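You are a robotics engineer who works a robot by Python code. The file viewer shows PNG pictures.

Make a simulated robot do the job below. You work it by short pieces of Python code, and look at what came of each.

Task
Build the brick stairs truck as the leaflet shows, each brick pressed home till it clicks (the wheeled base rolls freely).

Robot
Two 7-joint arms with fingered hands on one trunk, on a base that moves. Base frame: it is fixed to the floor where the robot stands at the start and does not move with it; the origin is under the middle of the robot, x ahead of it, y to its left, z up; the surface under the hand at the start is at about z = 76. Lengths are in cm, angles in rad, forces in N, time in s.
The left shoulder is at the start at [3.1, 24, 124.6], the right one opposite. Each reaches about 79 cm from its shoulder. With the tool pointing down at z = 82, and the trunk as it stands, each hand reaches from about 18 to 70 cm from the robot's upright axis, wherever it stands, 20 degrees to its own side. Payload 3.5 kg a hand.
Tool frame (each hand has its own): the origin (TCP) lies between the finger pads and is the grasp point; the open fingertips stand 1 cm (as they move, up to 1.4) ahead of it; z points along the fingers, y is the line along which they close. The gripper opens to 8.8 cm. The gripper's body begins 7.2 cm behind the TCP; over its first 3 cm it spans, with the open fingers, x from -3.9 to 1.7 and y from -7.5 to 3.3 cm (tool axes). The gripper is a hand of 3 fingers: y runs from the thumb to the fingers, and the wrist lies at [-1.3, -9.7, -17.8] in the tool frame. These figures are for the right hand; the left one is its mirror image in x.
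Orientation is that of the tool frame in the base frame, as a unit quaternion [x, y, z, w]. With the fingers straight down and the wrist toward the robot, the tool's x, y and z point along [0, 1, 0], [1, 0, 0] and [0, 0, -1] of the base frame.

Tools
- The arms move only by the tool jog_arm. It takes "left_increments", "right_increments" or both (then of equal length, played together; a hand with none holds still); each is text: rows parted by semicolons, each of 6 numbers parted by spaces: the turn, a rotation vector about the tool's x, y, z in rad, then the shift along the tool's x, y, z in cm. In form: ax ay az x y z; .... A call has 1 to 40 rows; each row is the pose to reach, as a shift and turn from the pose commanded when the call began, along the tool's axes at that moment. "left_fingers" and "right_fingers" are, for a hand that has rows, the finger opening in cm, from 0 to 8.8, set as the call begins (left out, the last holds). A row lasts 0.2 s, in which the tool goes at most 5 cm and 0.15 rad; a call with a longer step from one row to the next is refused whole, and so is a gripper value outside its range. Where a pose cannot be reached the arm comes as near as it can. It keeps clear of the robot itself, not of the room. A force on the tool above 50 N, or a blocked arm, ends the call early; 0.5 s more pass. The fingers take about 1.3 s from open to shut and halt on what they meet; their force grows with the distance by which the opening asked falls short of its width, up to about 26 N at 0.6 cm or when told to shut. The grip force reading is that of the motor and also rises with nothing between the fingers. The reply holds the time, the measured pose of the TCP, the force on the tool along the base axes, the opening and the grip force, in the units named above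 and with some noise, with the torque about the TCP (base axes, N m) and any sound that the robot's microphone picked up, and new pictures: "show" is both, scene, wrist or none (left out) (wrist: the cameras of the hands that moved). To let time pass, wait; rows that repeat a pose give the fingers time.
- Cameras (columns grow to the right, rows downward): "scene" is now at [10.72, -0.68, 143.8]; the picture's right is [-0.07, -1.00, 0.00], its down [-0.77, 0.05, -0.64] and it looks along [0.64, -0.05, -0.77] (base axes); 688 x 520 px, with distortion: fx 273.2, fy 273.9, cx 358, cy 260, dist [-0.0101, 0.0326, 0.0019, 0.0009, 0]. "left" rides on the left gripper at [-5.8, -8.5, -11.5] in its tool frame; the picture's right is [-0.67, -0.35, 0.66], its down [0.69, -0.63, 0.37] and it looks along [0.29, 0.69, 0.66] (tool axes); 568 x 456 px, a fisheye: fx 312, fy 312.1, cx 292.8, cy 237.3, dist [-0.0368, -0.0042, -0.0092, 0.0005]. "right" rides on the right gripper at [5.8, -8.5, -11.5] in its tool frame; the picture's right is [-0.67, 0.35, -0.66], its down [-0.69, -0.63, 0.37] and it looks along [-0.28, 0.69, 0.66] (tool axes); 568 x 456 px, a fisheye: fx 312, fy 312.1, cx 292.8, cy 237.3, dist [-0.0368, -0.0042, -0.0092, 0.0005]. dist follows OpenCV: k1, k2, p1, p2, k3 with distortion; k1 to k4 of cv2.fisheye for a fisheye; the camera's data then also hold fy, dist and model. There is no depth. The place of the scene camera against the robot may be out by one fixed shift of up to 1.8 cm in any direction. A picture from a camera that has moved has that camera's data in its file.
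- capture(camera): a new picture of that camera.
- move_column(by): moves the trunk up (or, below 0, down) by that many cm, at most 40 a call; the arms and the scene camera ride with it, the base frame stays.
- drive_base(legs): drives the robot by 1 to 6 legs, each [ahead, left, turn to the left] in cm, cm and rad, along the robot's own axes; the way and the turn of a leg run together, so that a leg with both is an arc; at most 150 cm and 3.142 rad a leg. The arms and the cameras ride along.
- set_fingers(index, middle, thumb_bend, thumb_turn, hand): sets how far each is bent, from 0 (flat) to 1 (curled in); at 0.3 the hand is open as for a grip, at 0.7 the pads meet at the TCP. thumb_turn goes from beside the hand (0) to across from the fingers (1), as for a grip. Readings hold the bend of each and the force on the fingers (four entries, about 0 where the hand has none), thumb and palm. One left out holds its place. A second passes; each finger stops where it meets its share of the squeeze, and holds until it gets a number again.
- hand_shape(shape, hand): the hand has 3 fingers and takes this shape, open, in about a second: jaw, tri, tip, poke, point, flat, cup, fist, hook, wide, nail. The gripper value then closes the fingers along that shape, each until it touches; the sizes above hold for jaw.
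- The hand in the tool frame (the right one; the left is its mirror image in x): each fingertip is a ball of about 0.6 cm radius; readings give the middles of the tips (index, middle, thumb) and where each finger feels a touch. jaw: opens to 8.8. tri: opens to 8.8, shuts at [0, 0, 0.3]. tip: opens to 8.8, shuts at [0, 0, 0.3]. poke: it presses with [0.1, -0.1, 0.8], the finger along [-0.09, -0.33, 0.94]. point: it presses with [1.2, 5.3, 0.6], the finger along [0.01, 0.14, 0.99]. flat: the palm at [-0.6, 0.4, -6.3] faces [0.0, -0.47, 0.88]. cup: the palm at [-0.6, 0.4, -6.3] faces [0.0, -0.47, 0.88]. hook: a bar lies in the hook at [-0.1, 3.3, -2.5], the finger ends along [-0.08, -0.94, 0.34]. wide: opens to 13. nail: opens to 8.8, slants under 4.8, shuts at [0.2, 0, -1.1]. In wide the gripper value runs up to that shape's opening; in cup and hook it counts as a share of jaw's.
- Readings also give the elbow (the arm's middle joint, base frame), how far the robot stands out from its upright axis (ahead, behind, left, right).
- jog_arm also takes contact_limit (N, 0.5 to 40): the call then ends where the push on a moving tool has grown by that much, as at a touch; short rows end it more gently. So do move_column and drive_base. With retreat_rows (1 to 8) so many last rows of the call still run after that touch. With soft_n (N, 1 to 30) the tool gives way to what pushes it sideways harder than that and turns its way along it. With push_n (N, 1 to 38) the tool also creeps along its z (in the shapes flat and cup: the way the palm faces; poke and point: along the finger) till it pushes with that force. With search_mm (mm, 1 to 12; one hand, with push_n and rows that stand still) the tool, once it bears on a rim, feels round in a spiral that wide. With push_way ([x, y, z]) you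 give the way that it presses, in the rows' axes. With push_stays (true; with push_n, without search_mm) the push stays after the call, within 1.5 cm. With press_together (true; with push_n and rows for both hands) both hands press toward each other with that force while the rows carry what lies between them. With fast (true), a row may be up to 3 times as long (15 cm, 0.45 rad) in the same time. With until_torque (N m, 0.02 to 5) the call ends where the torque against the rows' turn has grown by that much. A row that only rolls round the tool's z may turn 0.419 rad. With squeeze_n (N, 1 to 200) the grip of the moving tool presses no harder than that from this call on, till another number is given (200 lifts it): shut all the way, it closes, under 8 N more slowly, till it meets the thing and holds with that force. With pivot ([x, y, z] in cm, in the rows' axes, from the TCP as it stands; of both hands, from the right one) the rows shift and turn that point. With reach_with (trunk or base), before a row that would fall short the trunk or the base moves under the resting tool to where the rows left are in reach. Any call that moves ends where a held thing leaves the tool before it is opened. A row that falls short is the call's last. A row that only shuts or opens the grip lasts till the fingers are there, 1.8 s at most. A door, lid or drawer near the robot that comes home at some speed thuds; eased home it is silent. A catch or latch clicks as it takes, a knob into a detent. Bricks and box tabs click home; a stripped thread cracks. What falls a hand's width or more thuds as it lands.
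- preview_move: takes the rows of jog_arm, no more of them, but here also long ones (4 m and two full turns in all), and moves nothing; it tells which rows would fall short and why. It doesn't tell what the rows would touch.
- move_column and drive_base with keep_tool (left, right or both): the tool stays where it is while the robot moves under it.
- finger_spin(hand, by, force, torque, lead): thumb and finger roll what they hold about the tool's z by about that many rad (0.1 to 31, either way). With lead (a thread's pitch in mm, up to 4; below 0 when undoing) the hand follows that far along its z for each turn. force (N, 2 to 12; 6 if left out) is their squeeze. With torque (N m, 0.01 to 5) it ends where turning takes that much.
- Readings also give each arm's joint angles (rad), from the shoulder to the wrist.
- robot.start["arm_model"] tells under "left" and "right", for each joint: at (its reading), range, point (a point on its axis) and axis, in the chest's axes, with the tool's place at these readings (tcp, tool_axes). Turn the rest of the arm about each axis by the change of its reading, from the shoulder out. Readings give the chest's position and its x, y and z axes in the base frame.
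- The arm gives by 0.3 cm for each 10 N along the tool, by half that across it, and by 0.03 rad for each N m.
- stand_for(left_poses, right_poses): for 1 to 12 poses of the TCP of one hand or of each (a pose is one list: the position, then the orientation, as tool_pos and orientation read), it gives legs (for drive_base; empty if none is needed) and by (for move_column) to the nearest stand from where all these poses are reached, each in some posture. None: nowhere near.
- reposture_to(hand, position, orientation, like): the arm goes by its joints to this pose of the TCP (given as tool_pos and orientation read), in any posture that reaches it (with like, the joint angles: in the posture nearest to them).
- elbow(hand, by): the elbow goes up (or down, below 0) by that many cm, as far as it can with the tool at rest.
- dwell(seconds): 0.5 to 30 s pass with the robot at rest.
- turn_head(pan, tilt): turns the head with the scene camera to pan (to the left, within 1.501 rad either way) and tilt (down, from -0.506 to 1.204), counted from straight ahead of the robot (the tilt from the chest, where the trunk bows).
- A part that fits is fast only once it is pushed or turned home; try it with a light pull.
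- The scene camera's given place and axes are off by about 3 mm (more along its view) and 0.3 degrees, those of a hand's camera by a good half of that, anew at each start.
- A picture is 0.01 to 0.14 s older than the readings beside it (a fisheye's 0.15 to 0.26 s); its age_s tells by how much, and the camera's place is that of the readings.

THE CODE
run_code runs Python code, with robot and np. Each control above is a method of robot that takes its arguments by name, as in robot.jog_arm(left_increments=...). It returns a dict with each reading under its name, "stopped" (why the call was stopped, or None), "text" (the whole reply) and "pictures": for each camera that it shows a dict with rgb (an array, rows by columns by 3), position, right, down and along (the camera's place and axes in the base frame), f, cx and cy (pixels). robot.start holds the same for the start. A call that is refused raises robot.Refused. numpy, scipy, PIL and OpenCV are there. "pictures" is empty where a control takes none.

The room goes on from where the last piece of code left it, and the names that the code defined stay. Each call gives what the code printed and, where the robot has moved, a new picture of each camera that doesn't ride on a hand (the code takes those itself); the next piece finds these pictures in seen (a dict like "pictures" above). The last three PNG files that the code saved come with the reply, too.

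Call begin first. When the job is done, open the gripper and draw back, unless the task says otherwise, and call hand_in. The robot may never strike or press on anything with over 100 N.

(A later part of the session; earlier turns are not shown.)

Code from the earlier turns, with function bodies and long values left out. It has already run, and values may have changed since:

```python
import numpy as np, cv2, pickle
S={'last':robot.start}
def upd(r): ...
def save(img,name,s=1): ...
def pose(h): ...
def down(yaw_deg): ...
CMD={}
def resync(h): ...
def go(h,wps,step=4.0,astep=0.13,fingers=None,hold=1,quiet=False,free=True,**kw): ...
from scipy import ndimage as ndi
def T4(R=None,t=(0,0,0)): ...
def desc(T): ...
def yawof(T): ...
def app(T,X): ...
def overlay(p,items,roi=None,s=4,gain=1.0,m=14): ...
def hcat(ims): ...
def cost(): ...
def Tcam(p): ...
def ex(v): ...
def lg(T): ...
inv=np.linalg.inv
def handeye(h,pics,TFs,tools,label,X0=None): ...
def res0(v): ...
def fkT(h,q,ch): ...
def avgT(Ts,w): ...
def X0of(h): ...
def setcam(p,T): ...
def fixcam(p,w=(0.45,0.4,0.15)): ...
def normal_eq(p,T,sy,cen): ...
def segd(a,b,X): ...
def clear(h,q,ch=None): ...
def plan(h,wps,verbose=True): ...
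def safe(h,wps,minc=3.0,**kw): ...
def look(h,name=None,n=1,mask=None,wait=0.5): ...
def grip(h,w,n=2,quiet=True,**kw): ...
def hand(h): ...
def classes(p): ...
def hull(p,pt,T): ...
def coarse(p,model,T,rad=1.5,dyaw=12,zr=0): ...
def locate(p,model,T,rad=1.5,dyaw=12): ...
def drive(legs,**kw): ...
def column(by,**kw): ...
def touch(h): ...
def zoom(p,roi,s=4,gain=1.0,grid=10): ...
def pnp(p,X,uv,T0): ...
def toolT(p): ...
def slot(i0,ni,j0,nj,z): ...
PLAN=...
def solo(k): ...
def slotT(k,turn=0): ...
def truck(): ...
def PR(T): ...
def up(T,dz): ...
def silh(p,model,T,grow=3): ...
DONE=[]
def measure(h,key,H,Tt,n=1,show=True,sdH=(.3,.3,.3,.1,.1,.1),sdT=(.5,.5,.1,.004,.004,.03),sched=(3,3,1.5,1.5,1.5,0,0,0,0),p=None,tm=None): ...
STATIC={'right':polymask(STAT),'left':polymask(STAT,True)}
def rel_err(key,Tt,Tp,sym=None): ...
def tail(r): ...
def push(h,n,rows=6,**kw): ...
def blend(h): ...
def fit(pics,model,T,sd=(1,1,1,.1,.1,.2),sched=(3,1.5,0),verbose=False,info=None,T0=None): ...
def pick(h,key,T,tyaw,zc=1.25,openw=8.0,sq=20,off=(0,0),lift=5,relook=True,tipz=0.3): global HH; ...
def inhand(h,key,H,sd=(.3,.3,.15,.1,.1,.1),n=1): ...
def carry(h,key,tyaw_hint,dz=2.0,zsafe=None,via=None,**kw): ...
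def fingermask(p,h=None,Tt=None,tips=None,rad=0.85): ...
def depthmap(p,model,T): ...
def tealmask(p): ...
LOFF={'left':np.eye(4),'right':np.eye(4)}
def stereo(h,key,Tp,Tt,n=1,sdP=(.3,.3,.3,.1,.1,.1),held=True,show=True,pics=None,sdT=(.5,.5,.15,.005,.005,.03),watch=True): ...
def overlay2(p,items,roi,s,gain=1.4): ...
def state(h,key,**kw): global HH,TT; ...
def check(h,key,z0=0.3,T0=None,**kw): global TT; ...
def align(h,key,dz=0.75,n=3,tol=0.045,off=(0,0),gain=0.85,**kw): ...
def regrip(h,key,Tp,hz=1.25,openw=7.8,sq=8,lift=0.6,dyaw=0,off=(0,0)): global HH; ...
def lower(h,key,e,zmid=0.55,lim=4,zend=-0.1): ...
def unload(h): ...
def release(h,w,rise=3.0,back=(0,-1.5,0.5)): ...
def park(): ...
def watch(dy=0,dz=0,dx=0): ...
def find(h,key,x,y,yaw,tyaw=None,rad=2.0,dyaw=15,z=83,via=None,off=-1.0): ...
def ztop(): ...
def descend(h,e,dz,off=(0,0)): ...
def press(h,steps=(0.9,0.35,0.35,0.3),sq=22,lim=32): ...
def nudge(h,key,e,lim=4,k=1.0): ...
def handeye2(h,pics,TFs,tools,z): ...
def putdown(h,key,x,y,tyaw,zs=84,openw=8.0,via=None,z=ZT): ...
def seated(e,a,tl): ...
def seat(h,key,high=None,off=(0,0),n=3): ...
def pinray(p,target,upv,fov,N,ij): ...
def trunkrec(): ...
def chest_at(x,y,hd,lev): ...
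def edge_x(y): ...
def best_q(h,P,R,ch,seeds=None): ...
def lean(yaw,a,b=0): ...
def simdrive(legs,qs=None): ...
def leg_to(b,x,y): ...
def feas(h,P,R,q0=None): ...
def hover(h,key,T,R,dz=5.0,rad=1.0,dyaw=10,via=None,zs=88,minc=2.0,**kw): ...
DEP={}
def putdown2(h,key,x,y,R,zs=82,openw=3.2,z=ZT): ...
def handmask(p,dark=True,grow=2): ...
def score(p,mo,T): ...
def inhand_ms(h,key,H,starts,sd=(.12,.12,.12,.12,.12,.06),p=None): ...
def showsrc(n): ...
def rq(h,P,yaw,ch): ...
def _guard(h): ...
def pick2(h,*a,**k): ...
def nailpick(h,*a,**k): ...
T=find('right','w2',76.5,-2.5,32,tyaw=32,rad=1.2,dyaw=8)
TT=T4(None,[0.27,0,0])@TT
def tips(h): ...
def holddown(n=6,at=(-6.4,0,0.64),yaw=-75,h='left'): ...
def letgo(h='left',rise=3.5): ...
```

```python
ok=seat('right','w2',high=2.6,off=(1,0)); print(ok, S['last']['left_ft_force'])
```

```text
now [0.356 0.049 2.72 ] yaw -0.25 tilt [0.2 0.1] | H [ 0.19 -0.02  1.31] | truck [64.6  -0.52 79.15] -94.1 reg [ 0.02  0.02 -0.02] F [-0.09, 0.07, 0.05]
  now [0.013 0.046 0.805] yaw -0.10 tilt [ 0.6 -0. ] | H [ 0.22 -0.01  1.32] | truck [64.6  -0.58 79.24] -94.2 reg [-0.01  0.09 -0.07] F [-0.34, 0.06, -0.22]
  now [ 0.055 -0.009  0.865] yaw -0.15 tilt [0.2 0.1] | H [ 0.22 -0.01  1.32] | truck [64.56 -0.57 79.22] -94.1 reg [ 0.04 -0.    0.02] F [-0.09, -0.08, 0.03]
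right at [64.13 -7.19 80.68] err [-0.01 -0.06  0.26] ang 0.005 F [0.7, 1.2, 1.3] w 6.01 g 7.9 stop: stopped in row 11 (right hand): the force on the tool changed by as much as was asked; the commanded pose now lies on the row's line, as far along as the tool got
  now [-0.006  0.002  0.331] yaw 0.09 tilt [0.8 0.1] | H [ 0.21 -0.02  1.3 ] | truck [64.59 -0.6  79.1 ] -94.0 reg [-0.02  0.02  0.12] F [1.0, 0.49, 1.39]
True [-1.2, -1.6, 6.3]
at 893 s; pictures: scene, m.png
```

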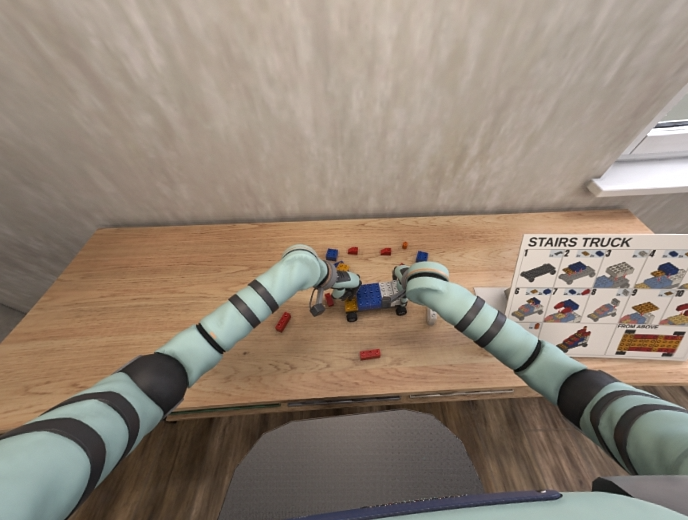

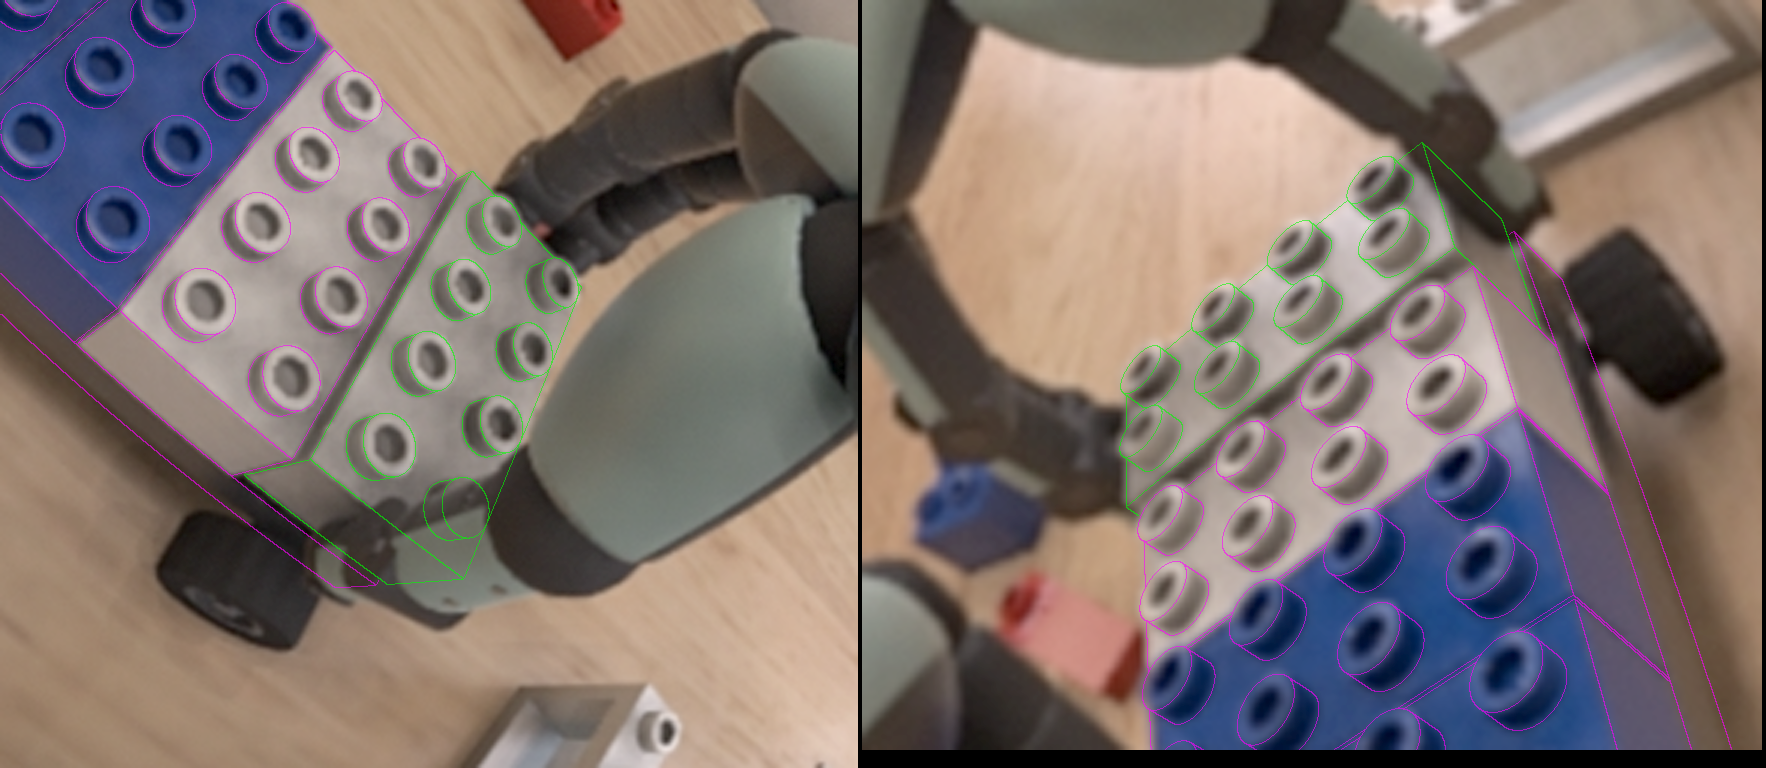

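```python
res=press('right'); print(res)
if res=='click':
    release('right',8.0,rise=3.3); check('right','w2',z0=0.05)
else: state('right','w2')
```

```text
press 0.9 z 80.58 F [-1.3, 0.3, 18.1] w 5.45 None None
  press 0.35 z 80.42 F [-3.2, 0.4, 20.6] w 5.39 None None
  press 0.35 z 79.79 F [0.8, 1.1, 15.2] w 5.37 None None
  press 0.3 z 79.73 F [-4.0, 0.2, 20.3] w 5.37 None None
None
  now [ 0.093  0.282 -0.52 ] yaw -0.25 tilt [ 4.7 -0.2] | H [0.15 0.2  1.03] | truck [64.55 -0.54 78.77] -93.9 reg [ 0.03 -0.12  0.33] F [-3.03, 0.78, 19.36]
at 899 s; pictures: scene, m.png
```

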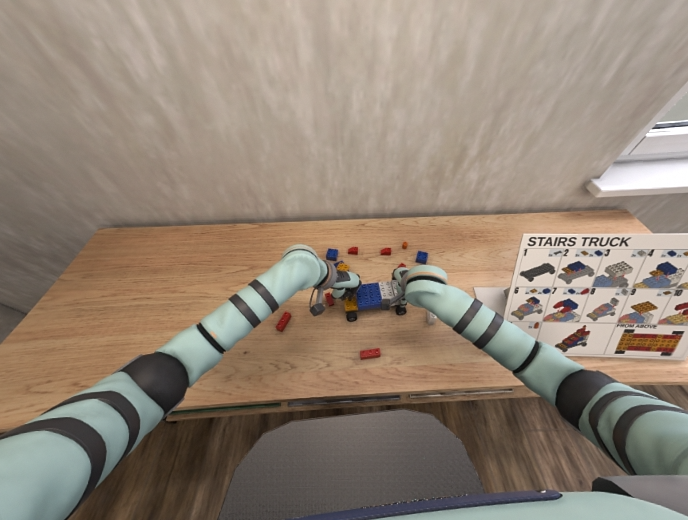

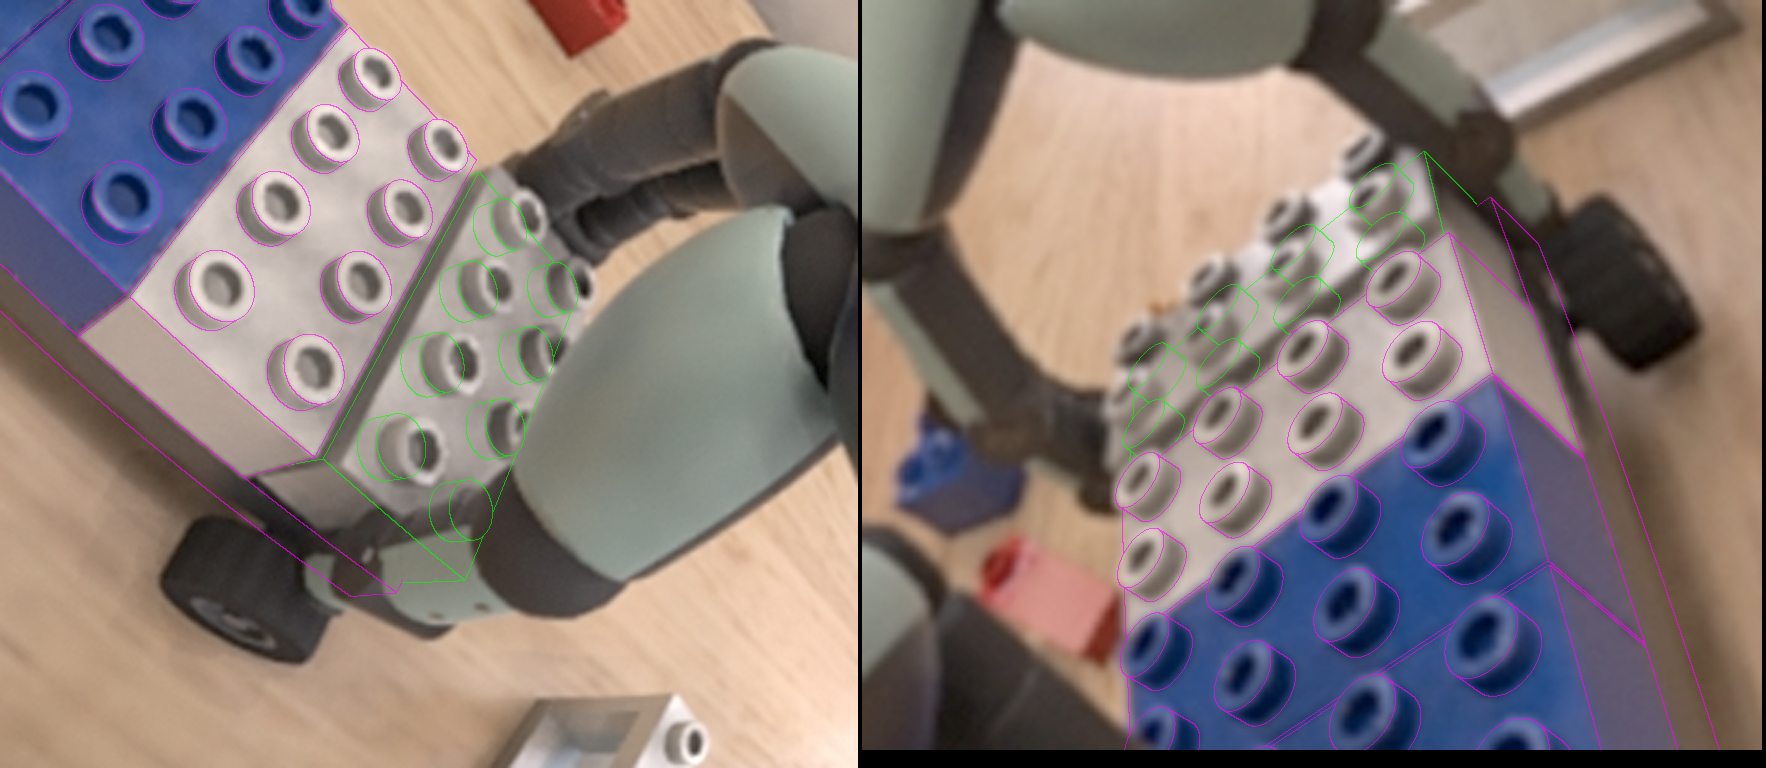

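```python
release('right',8.0,rise=4.0); Tp=check('right','w2',z0=0.33)
upd(robot.hand_shape(shape='tip',hand='right')); grip('right',2.0,n=3); hand('right')
```

```text
check w2 [ 0.018 -0.     0.143] yaw 0.06 tilt [4.8 0.1] | truck xyz [64.624 -0.587 79.219] yaw -93.91 up(-0.3,0.1)deg reg [-0.09  0.11 -0.43]
right tip w 1.97 g 0.1 tips [[-0.06, 1.6, 0.29], [-0.73, -0.31, -3.9], [-0.04, -1.53, 0.24]] bend [0.61, 0.93, 0.61, 1.0] ff [0.0, 0.0, 0.0, 0.0, 0.1, 0.0] F [-0.8, 0.2, -0.1]
at 909 s; pictures: scene, m.png
```

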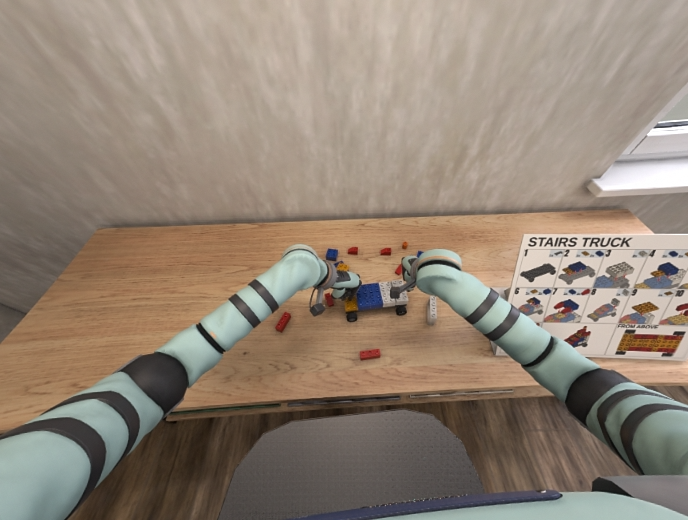

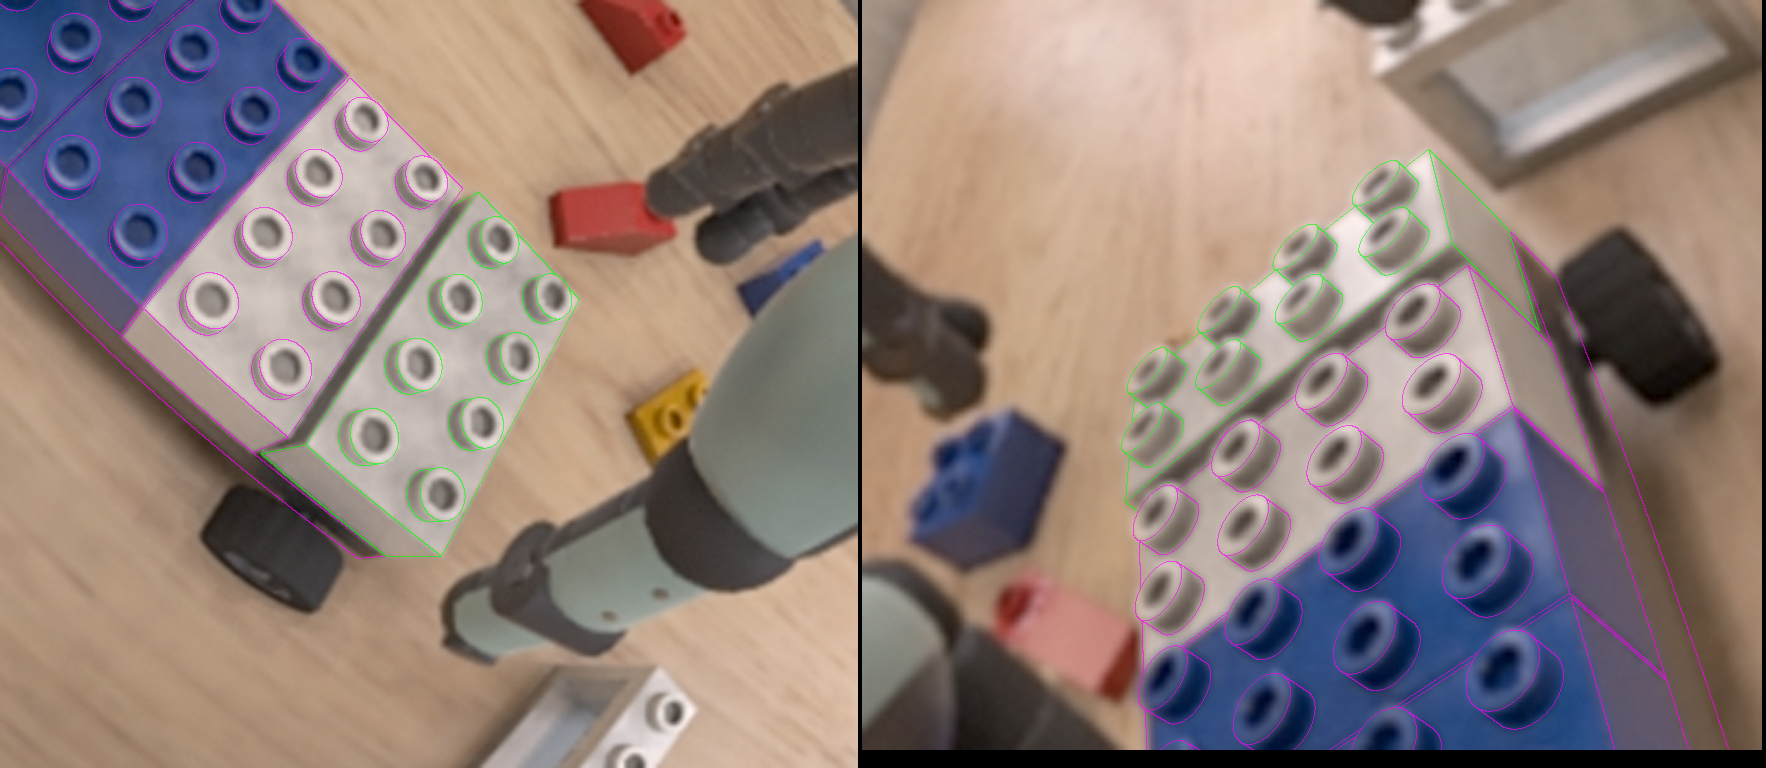

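```python
open('lib12.py','a').write('''
def heard(r): return r.get('heard') or ('click' if 'click' in r['text'] else None)
def pressdown(h,steps=(0.6,0.35,0.3,0.3,0.3),lim=36,fmax=36):
    F0=None
    for d in steps:
        P,R=CMD[h]; n=int(np.ceil(d/0.15)); v=R.inv().apply([0,0,-d])
        rows=';'.join('0 0 0 %.4f %.4f %.4f'%tuple(v*min(1,(i+1)/n)) for i in range(n+1))
        r=upd(robot.jog_arm(**{h+'_increments':rows},contact_limit=lim))
        if r['stopped']: resync(h)
        else: CMD[h]=(P+[0,0,-d],R)
        print('  press',d,'z',r[h+'_tool_pos'][2],'F',r[h+'_ft_force'],'tips',np.round(tips(h)[[0,2]],2).tolist(),heard(r),r['stopped'])
        if heard(r): return heard(r)
        if r['stopped'] or r[h+'_ft_force'][2]>fmax: break
def over(h,X,R,which=(0,2),zc=0.6,pre=1.2,lim=3.0,hi=2.5):
    # bring the middle of the given fingertips onto truck point X
    tp=tips(h)[list(which)].mean(0); Tt=TT if h=='right' else inv(LOFF[h])@TT
    P=app(Tt,np.array(X,float)+[0,0,zc]).ravel()-R.apply(tp); P0=CMD[h][0]
    safe(h,[([P0[0],P0[1],max(P0[2],P[2]+hi)],None),(P+[0,0,hi],R),(P+[0,0,pre],R)],step=1.5,hold=3,quiet=True)
    p=look(h); d=CMD[h][0]-toolT(p)[:3,3]
    r=go(h,(P+d+[0,0,-0.5],R),step=0.15,contact_limit=lim,quiet=True)
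    print('  tips at',app(inv(Tt),pose(h)[0]+R.apply(tips(h)[list(which)])).round(2).tolist())
    return r
''')
exec(open('lib12.py').read())
over('right',(6.35,0,2.06),down(yawof(TT)+90))
res=pressdown('right'); print(res)
```

```text
right at [64.08 -7.1  82.23] err [-0.11 -0.19  0.57] ang 0.007 F [0.5, -1.4, 1.4] w 1.99 g 0.1 stop: stopped in row 9 (right hand): the force on the tool changed by as much as was asked; the commanded pose now lies on the row's line, as far along as the tool got
  tips at [[6.6, 1.52, 2.7], [6.66, -1.65, 2.68]]
  press 0.6 z 82.31 F [0.5, -2.7, 13.3] tips [[-0.02, 1.47, 0.28], [0.01, -1.83, 0.25]] None None
  press 0.35 z 82.05 F [-0.4, -1.6, 16.6] tips [[0.13, 1.66, 0.35], [0.01, -1.83, 0.25]] None None
  press 0.3 z 82.2 F [0.1, -2.6, 24.6] tips [[0.02, 1.62, 0.38], [0.01, -1.83, 0.25]] None None
  press 0.3 z 82.04 F [-2.7, -3.2, 26.8] tips [[0.12, 1.1, 0.23], [0.01, -1.37, 0.08]] click None
click
at 918 s; pictures: scene
```

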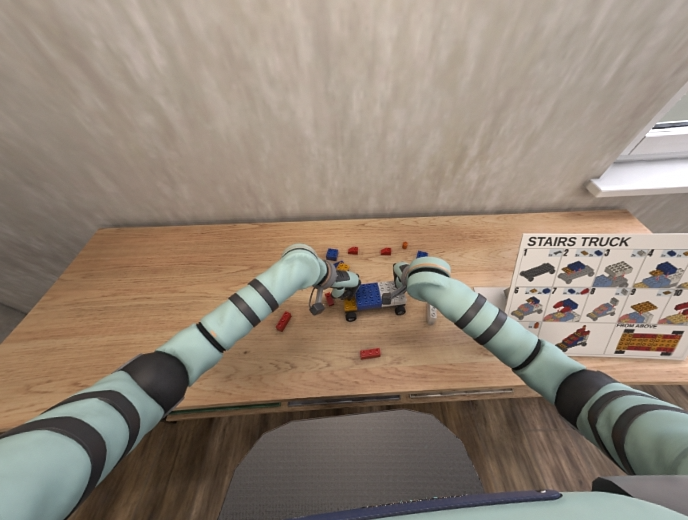

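```python
resync('right'); P,R=CMD['right']; go('right',(P+[0,0,3.5],R),step=0.5,quiet=True)
upd(robot.hand_shape(shape='jaw',hand='right'))
Tp=check('right','w2',z0=0.05)
letgo('left')
```

```text
right at [64.09 -6.8  82.55] err [ 0.07 -0.02 -2.99] ang 0.004 F [0.2, 0.4, 0.2] w 1.93 g 0.0 stop: stopped in row 5 (right hand): the held thing left the tool; the commanded pose is now the measured one
  check w2 [ 0.011  0.    -0.008] yaw 0.07 tilt [-0.  0.] | truck xyz [64.618 -0.575 79.253] yaw -93.88 up(-0.3,0.1)deg reg [ 0.02  0.01 -0.06]
at 923 s; pictures: scene, m.png
```

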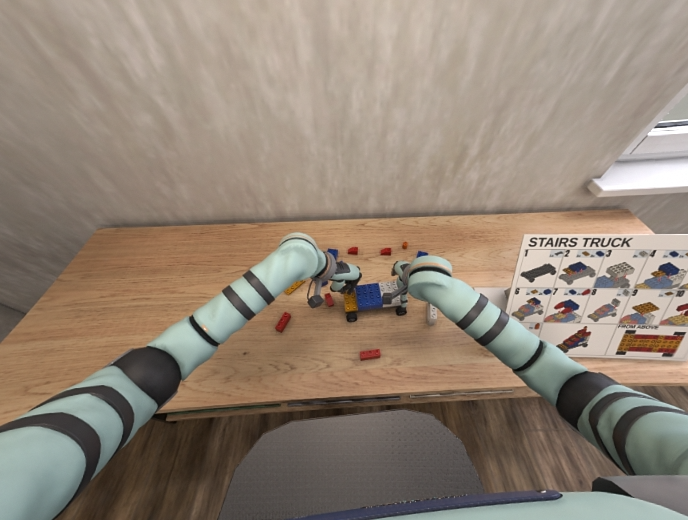

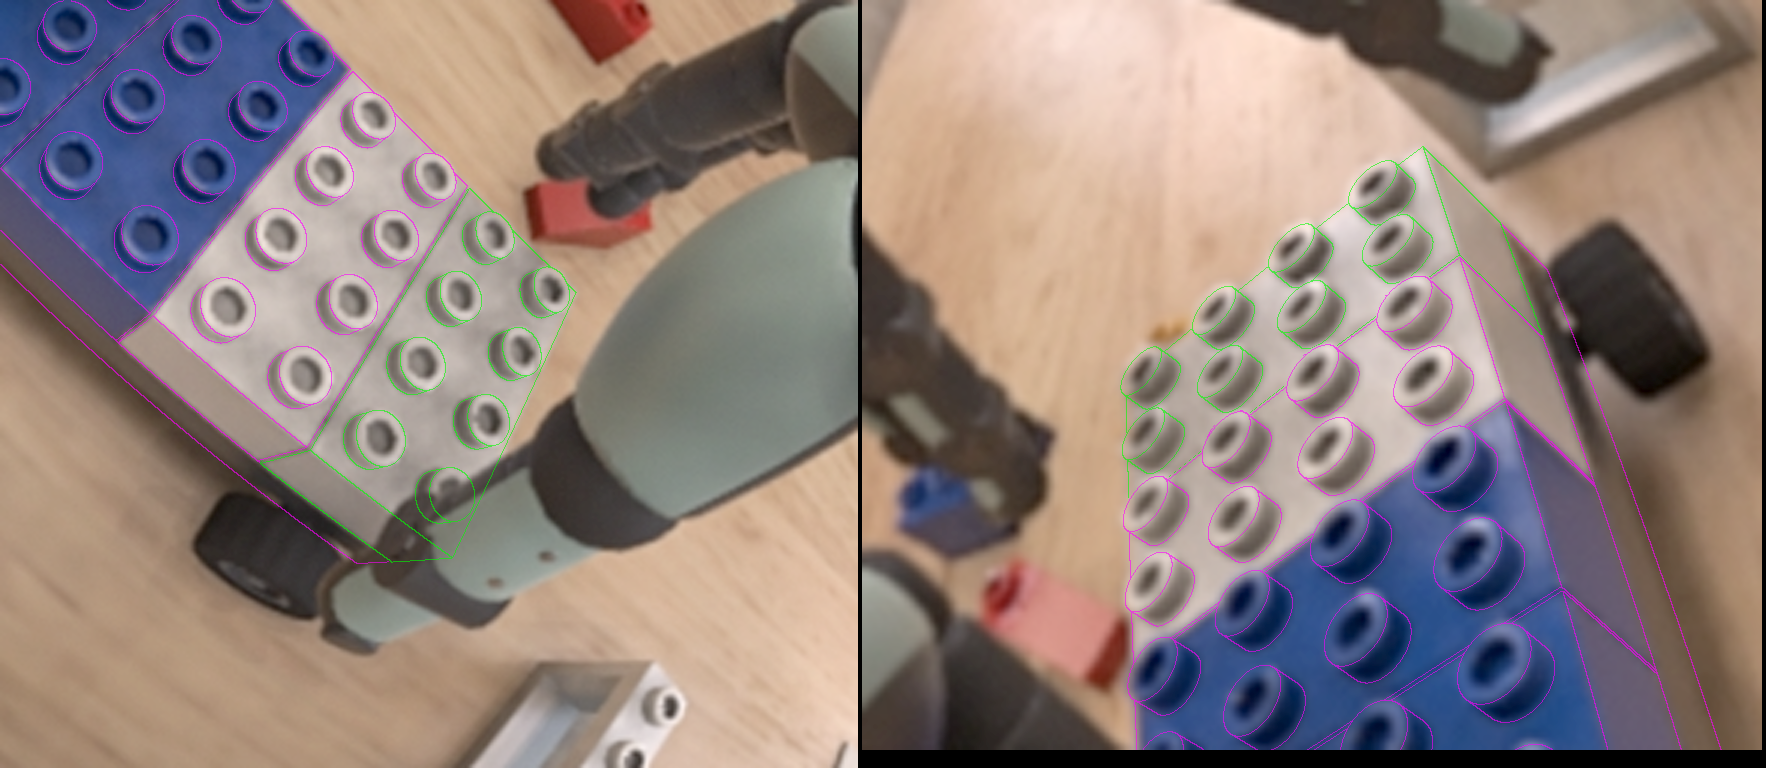

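```python
DONE.append('w2')
open('lib12.py','a').write('''
def rise(h,dz=3.5,step=0.5):
    resync(h); z1=CMD[h][0][2]+dz
    for i in range(3):
        P,R=CMD[h]; r=go(h,([P[0],P[1],z1],R),step=step,quiet=True); step=1.0
        if not r['stopped']: return
        if 'left the tool' not in r['stopped']: raise RuntimeError(r['stopped'])
letgo=lambda h='left',dz=3.5: rise(h,dz)
''')
exec(open('lib12.py').read())
rise('right',3.5)
upd(robot.hand_shape(shape='fist',hand='left')); park()
T=find('right','b3',76.3,13,16,tyaw=16,rad=1.2,dyaw=8,z=84)
```

```text
right at [76.66 12.03 83.85] err [ 0.08 -0.01 -0.15] ang 0.008 F [-0.5, 0.4, -0.2] w 8.71 g 0.0 stop: None
right q [0.934, 0.066, -0.813, 0.977, 0.654, -1.124, 0.878] elbow [45.24, -9.67, 105.14]
  found xyz [75.774 13.243 76.005] yaw 19.53 up(-0.0,-0.0)deg
at 933 s; pictures: scene, f.png
```

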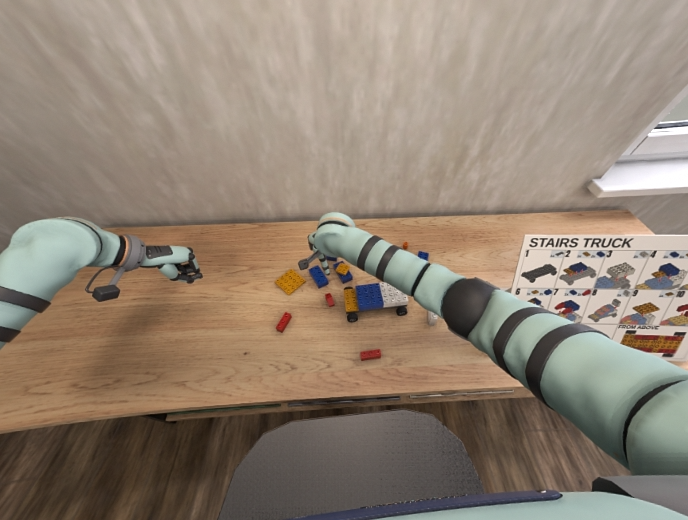

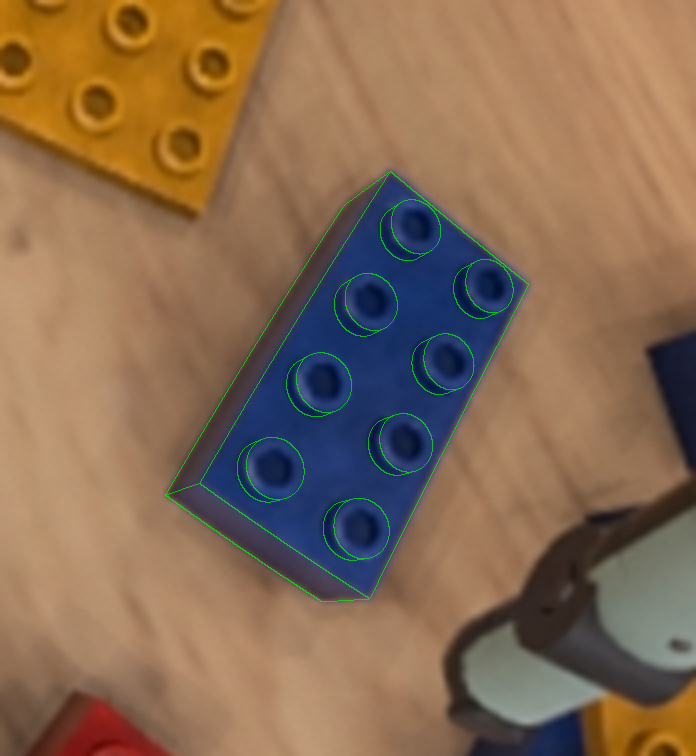

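```python
HH=pick('right','b3',T,yawof(T),zc=1.1,openw=7.7,sq=8,lift=4,off=(0.2,0))
carry('right','b3',-5,dz=1.6)
watch(dy=-3)
ok=seat('right','b3'); print(ok)
```

```text
right at [75.9  13.05 79.84] err [ 0.06 -0.   -0.08] ang 0.007 F [-0.2, 1.6, 0.9] w 8.01 g 0.2 stop: None
  relook xyz [75.874 13.201 76.007] yaw 19.49 up(-0.0,-0.0)deg
right at [75.85 12.96 77.31] err [-0.04 -0.04 -0.09] ang 0.004 F [-0.2, -0.5, 0.5] w 7.96 g 0.0 stop: None
right jaw w 7.01 g 8.0 tips [[0.53, 4.01, 0.53], [-0.96, 3.59, 0.3], [0.11, -3.59, 0.34]] bend [0.36, 0.43, 0.4, 0.99] ff [1.2, 3.7, 0.1, 0.0, 4.8, 0.1] F [1.0, 0.0, 0.5]
   touch [[0.59, 3.24, -0.59], [-1.01, 3.16, 0.27], [0.07, -3.13, 0.29]] pos [75.83 12.97 77.32]
right at [75.88 12.85 81.37] err [-0.01 -0.14 -0.01] ang 0.003 F [-0.5, 0.5, -0.6] w 6.89 g 8.0 stop: None
right jaw w 6.89 g 8.0 tips [[0.53, 4.01, 0.53], [-0.86, 3.59, 0.32], [-0.08, -3.61, 0.33]] bend [0.37, 0.43, 0.4, 0.99] ff [0.8, 4.5, 0.1, 0.0, 5.2, 0.0] F [-0.5, 0.5, -0.6]
   touch [[0.6, 3.19, -0.48], [-0.98, 3.14, 0.28], [0.04, -3.25, 0.3]] pos [75.88 12.85 81.37]
  in hand [0.039 0.072 1.396] expected [0.2   0.059 1.375] rot [-0.3 -1.6  0.6]
right at [64.25 -0.65 84.21] err [-0.28 -0.01  0.04] ang 0.004 F [-0.1, -0.2, 0.5] w 6.89 g 8.2 stop: None
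right jaw w 6.89 g 8.2 tips [[0.53, 4.01, 0.53], [-0.86, 3.59, 0.32], [0.04, -3.63, 0.28]] bend [0.37, 0.43, 0.4, 0.99] ff [0.5, 4.6, 0.0, 0.0, 5.1, 0.1] F [-0.1, -0.2, 0.5]
  now [ 0.073 -0.261  1.71 ] yaw -0.00 tilt [-0.3  0.9] | H [0.01 0.01 1.33] | truck [64.7  -0.57 79.25] -94.0 reg [-0.11 -0.08  0.07] F [0.01, -0.04, 0.16]
  now [-0.11   0.085  0.839] yaw -0.67 tilt [-0.1  0.2] | H [ 0.02 -0.01  1.3 ] | truck [64.6  -0.64 79.24] -94.0 reg [ 0.11  0.07 -0.  ] F [-0.03, -0.26, -0.07]
  now [0.007 0.031 0.836] yaw -0.48 tilt [ 0.4 -0.5] | H [0.02 0.   1.3 ] | truck [64.63 -0.54 79.19] -94.0 reg [-0.04 -0.09  0.06] F [0.14, 0.17, 0.26]
right at [64.67 -0.73 82.81] err [ 0.06 -0.05  0.52] ang 0.005 F [-0.5, -0.1, 0.2] w 6.45 g 8.2 stop: stopped in row 10 (right hand): the force on the tool changed by as much as was asked; the commanded pose now lies on the row's line, as far along as the tool got
  now [-0.005  0.002  0.337] yaw 0.03 tilt [ 1. -0.] | H [ 0.05 -0.    1.26] | truck [64.68 -0.61 79.31] -94.3 reg [ 0.01  0.11 -0.13] F [0.04, 0.07, 0.73]
True
at 953 s; pictures: scene, h.png, m.png
```

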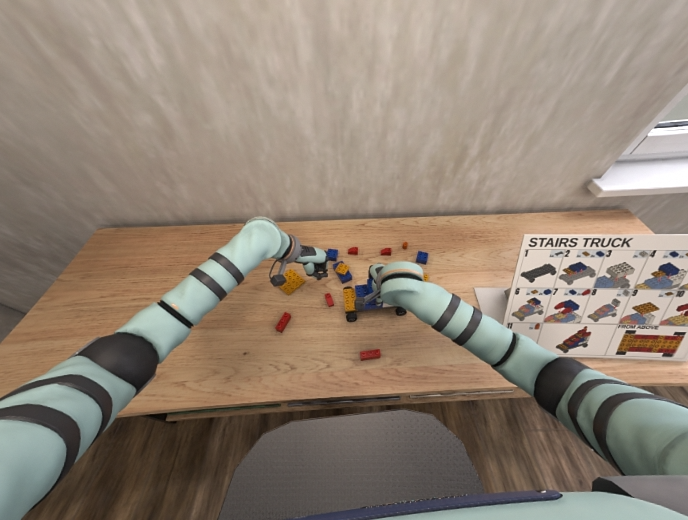

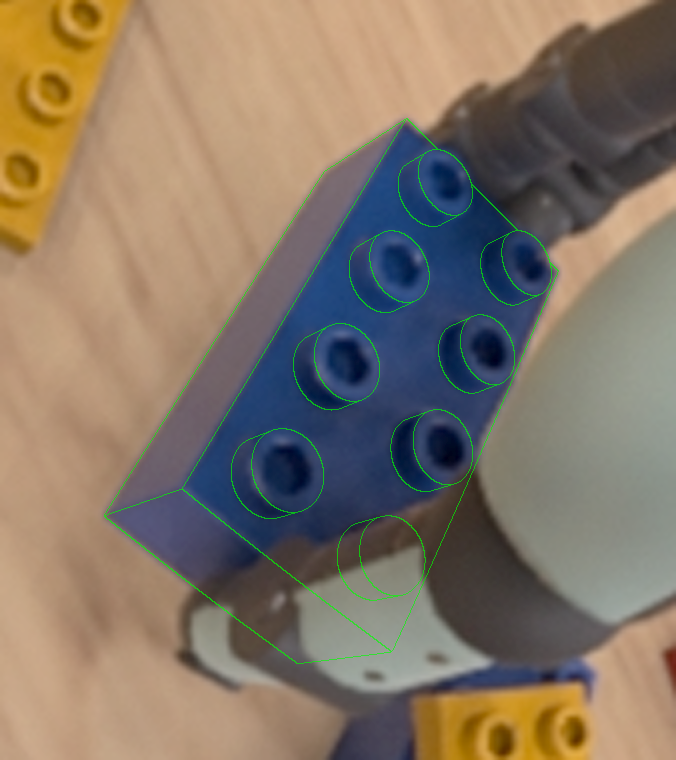

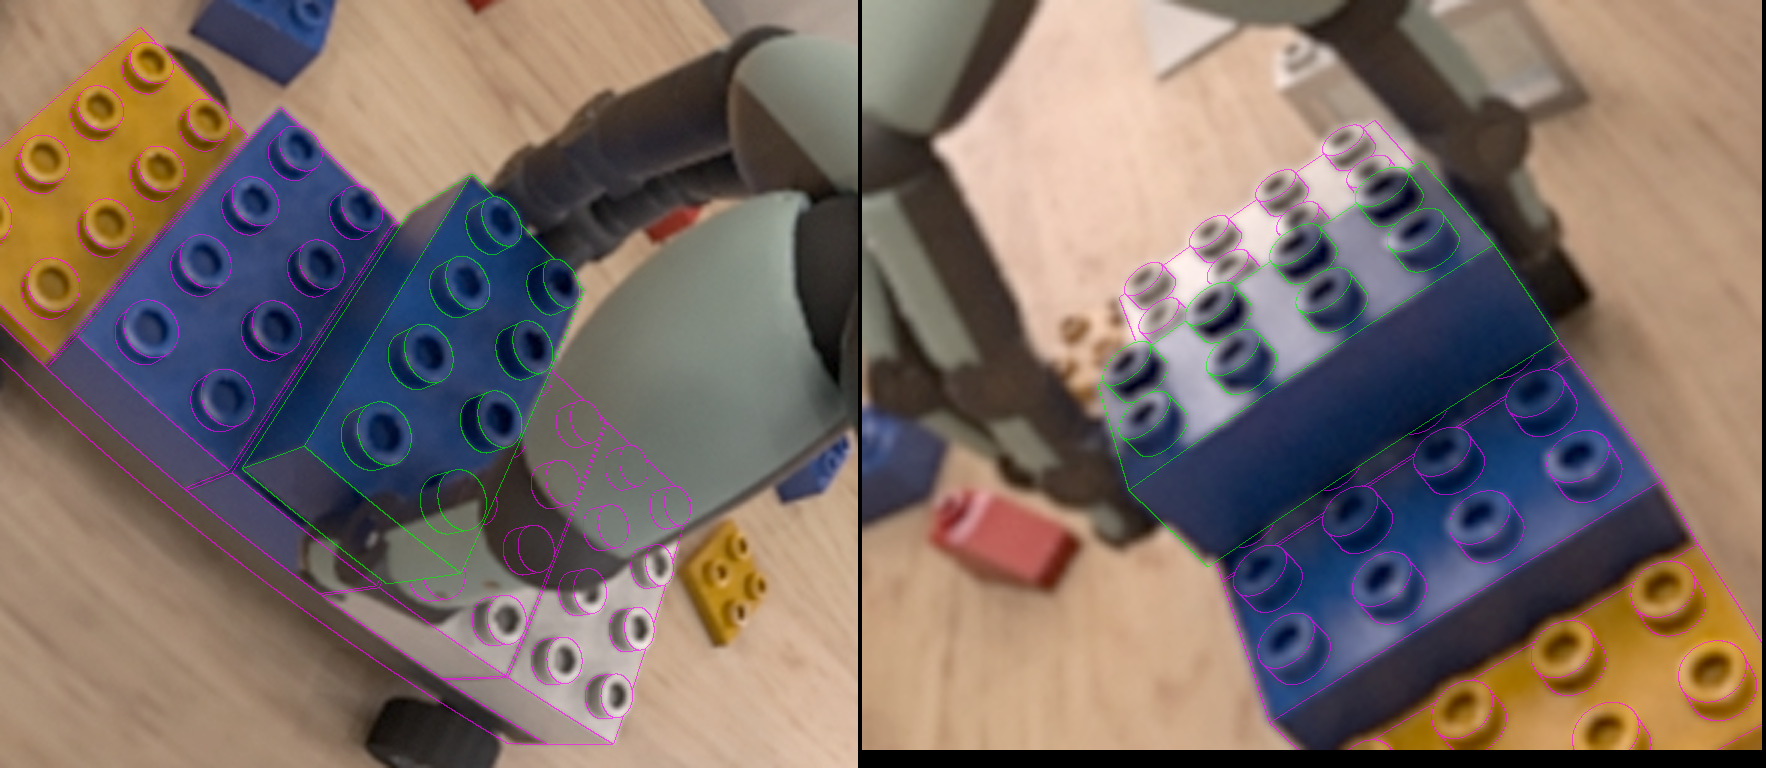

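```python
res=press('right',steps=(0.9,0.35,0.3)); print(res)
release('right',8.0,rise=3.5); Tp=check('right','b3',z0=0.05 if res else 0.25)
```

```text
press 0.9 z 82.45 F [-1.3, -0.4, 14.9] w 6.26 None None
  press 0.35 z 82.24 F [-1.1, -0.3, 18.3] w 6.01 None None
  press 0.3 z 82.13 F [-1.8, 0.2, 21.7] w 5.94 click None
click
  check b3 [-0.004  0.011 -0.011] yaw 0.04 tilt [0.4 0.2] | truck xyz [64.736 -0.458 79.17 ] yaw -94.37 up(-0.4,0.3)deg reg [-0.04  0.02  0.16]
at 963 s; pictures: scene, m.png
```

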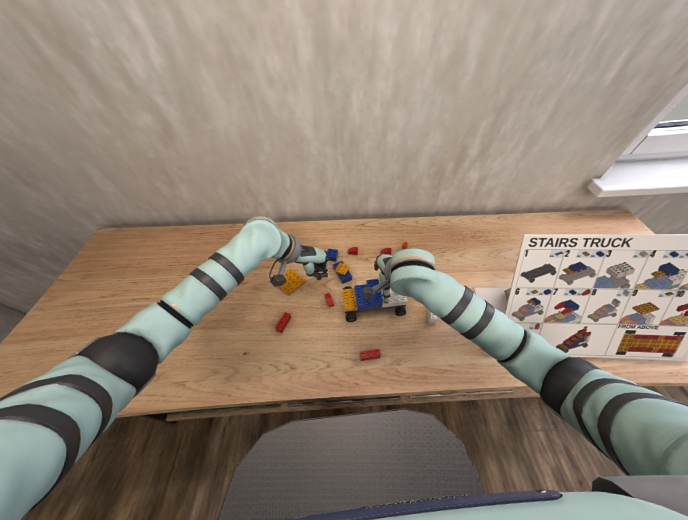

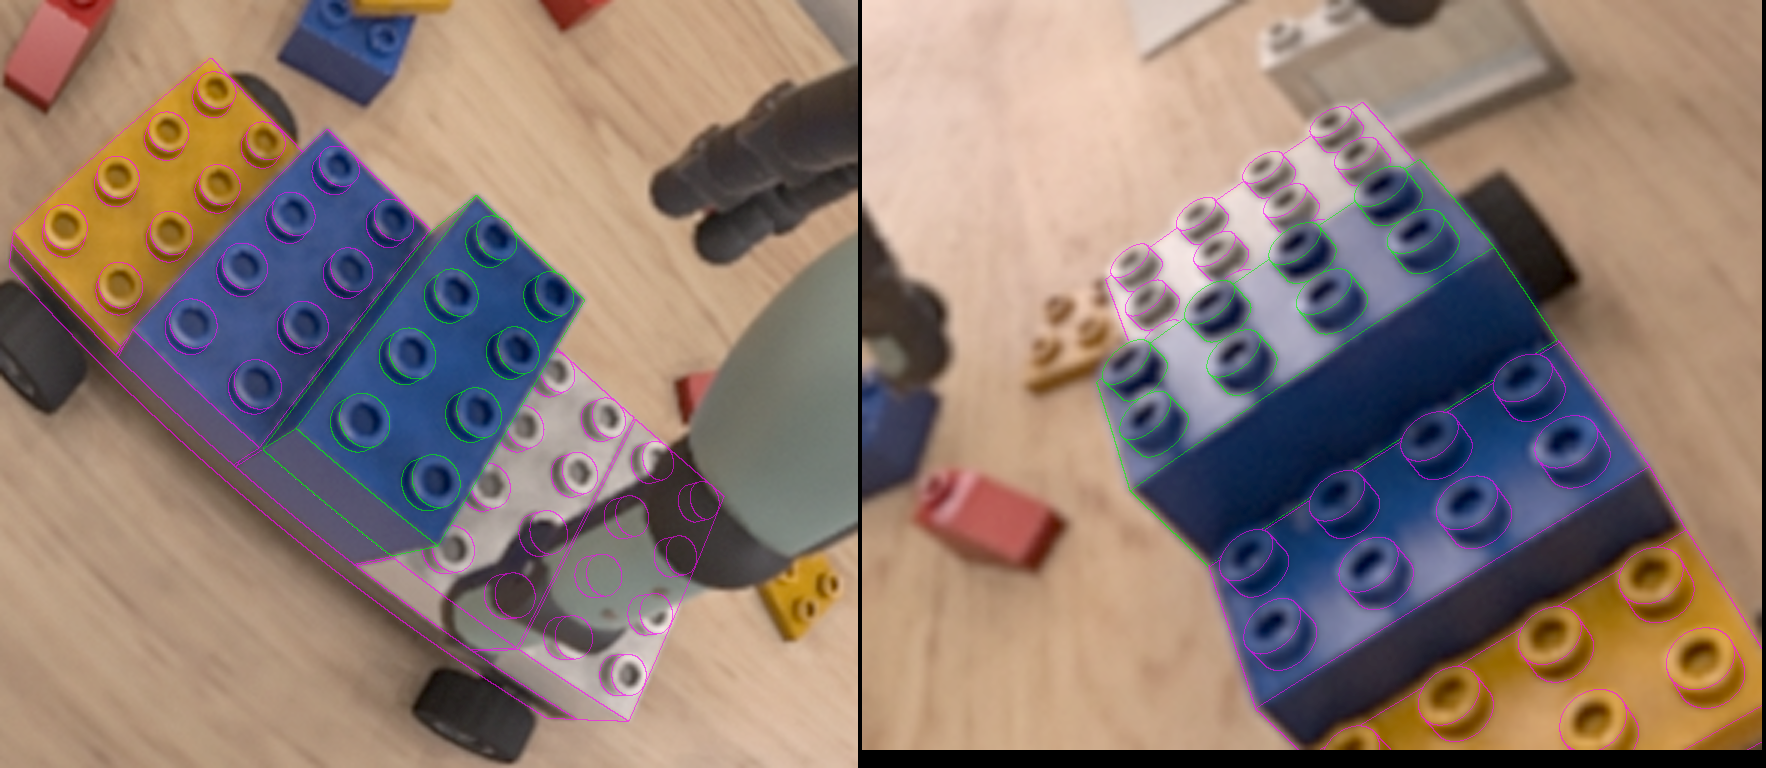

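```python
DONE.append('b3'); park()
upd(robot.hand_shape(shape='tip',hand='right'))
print(feas('right',[76.2,6,83],down(-37)), '\n',feas('right',[76.2,6,79],down(-37)),'\n',feas('right',[76.2,6,79],down(53)))
safe('right',[([70,2,87],down(-15)),([76.0,5.5,83.5],down(-35))],fingers=4.6,hold=3)
S['p']=p=look('right')
Tbd=fit(dict(p,mask=handmask(p)&STATIC['right']&~ndi.binary_dilation(classes(p)['yellow'],iterations=3)),solo('b4'),DEP['blue_d'],sd=(.4,.4,.02,.002,.002,.05),sched=(5,3,1.5,0))
Tp=fit(dict(p,mask=handmask(p)&STATIC['right']),solo('p1'),Tbd@inv(DEP['blue_d'])@DEP['y22_a'],sd=(.3,.3,.03,.01,.01,.05),sched=(5,3,1.5,0))
print(desc(Tbd),desc(Tp)); save(overlay(p,[(solo('p1'),Tp),(solo('b4'),Tbd)],s=4,m=30),'a')
```

```text
clear [21.  19.3 17.1] e 0.0 marg 0.29(j2) elb 0.81 | every row is in reach right fingertips at the last pose, as now bent ( 
 clear [22.1 15.3 17.1] e 0.0 marg 0.25(j2) elb 0.57 | every row is in reach right fingertips at the last pose, as now bent ( 
 clear [11.6 15.3 18.1] e 0.0 marg 0.58(j2) elb 0.64 | every row is in reach right fingertips at the last pose, as now bent (
right at [76.01  5.54 83.65] err [0.01 0.04 0.15] ang 0.007 F [0.3, 0.1, -0.9] w 4.49 g 0.0 stop: None
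xyz [75.998  6.069 75.997] yaw 16.26 up(-0.0,0.0)deg xyz [75.885  6.048 78.384] yaw -37.51 up(-0.7,-0.3)deg
at 970 s; pictures: scene, a.png
```

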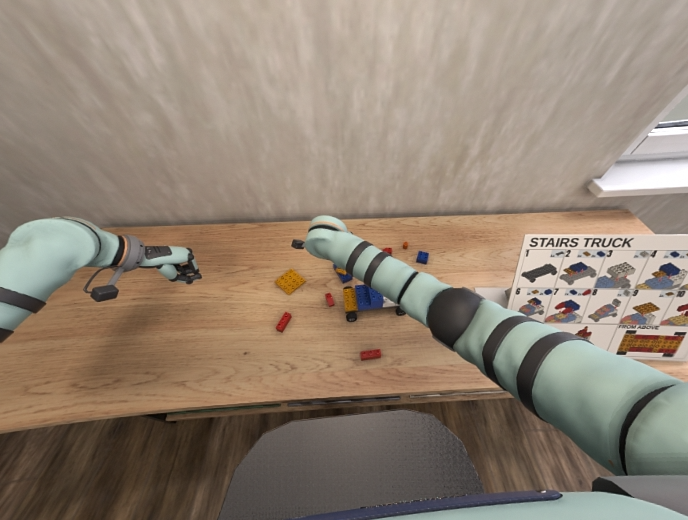

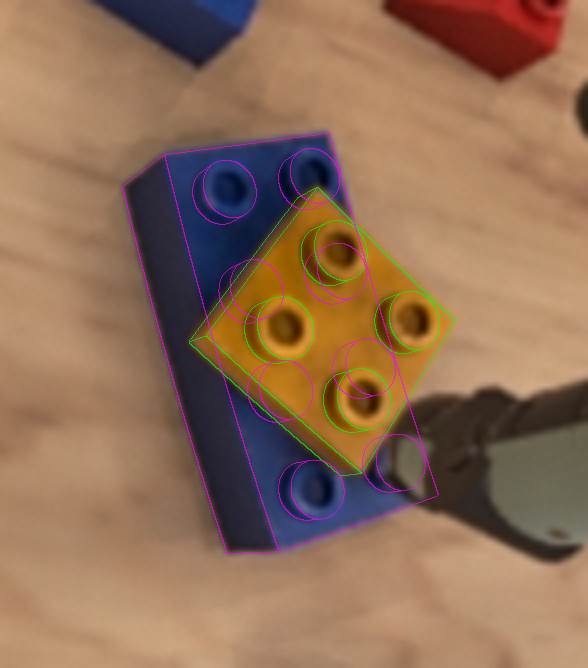

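```python
open('lib12.py','a').write('''
def refit(h,key,T,sd=(.25,.25,.01,.002,.002,.05),n=1,show=True,mask=None):
    S['p']=p=look(h,None,n); m=handmask(p)&STATIC[h]&fingermask(p,rad=0.7)
    if mask is not None: m&=mask(p)
    T2=fit(dict(p,mask=m),solo(key),T,sd=sd,sched=(3,1.5,0))
    if show: save(overlay(p,[(solo(key),T2)],s=4,m=40),'f')
    return T2,toolT(p)
def around(h,key,T,R,zc,openw,off=(0,0),tipc=(-0.05,0,0.3),clr=1.0,tol=0.09,minc=1.5):
    tipc=np.array(tipc,float)*[1 if h=='right' else -1,1,1]
    tgt=lambda T: app(T,[off[0],off[1],zc]).ravel()-R.apply(tipc)
    safe(h,[(tgt(T)+[0,0,PLAN[key]['h']+0.42-zc+0.6+clr],R)],step=1.5,fingers=openw,hold=3,quiet=True,minc=minc)
    T,Tl=refit(h,key,T); d=CMD[h][0]-Tl[:3,3]
    r=go(h,(tgt(T)+d,R),step=0.4,contact_limit=3,hold=2,quiet=True)
    if r['stopped']: raise RuntimeError('touched on the way down')
    for i in range(3):
        T,Tl=refit(h,key,T); e=tgt(T)-Tl[:3,3]; print('  off by',e.round(2),'tips',tips(h)[[0,2]].round(2).tolist())
        if np.abs(e).max()<tol or i==2: break
        go(h,(CMD[h][0]+0.8*e,R),step=0.2,contact_limit=3,hold=2,quiet=True)
    return T
def take(h,key,T,sq,lift=1.5):
    global HH
    grip(h,0,n=3,squeeze_n=sq); hand(h); touch(h)
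    H=inv(T4(pose(h)[1],pose(h)[0]))@T
    P,R=CMD[h]; go(h,(P+[0,0,lift],R),step=0.6,hold=2,quiet=True); hand(h)
    HH=inhand(h,key,H)
''')
exec(open('lib12.py').read())
Tp[2,3]=78.34
Tp=around('right','p1',Tp,down(yawof(Tp)),0.43,4.3)
```

```text
off by [0.09 0.05 0.06] tips [[0.05, 2.67, 0.26], [-0.05, -2.77, 0.14]]
  off by [ 0.03 -0.05  0.08] tips [[0.05, 2.67, 0.26], [-0.05, -2.77, 0.14]]
at 975 s; pictures: scene, f.png
```

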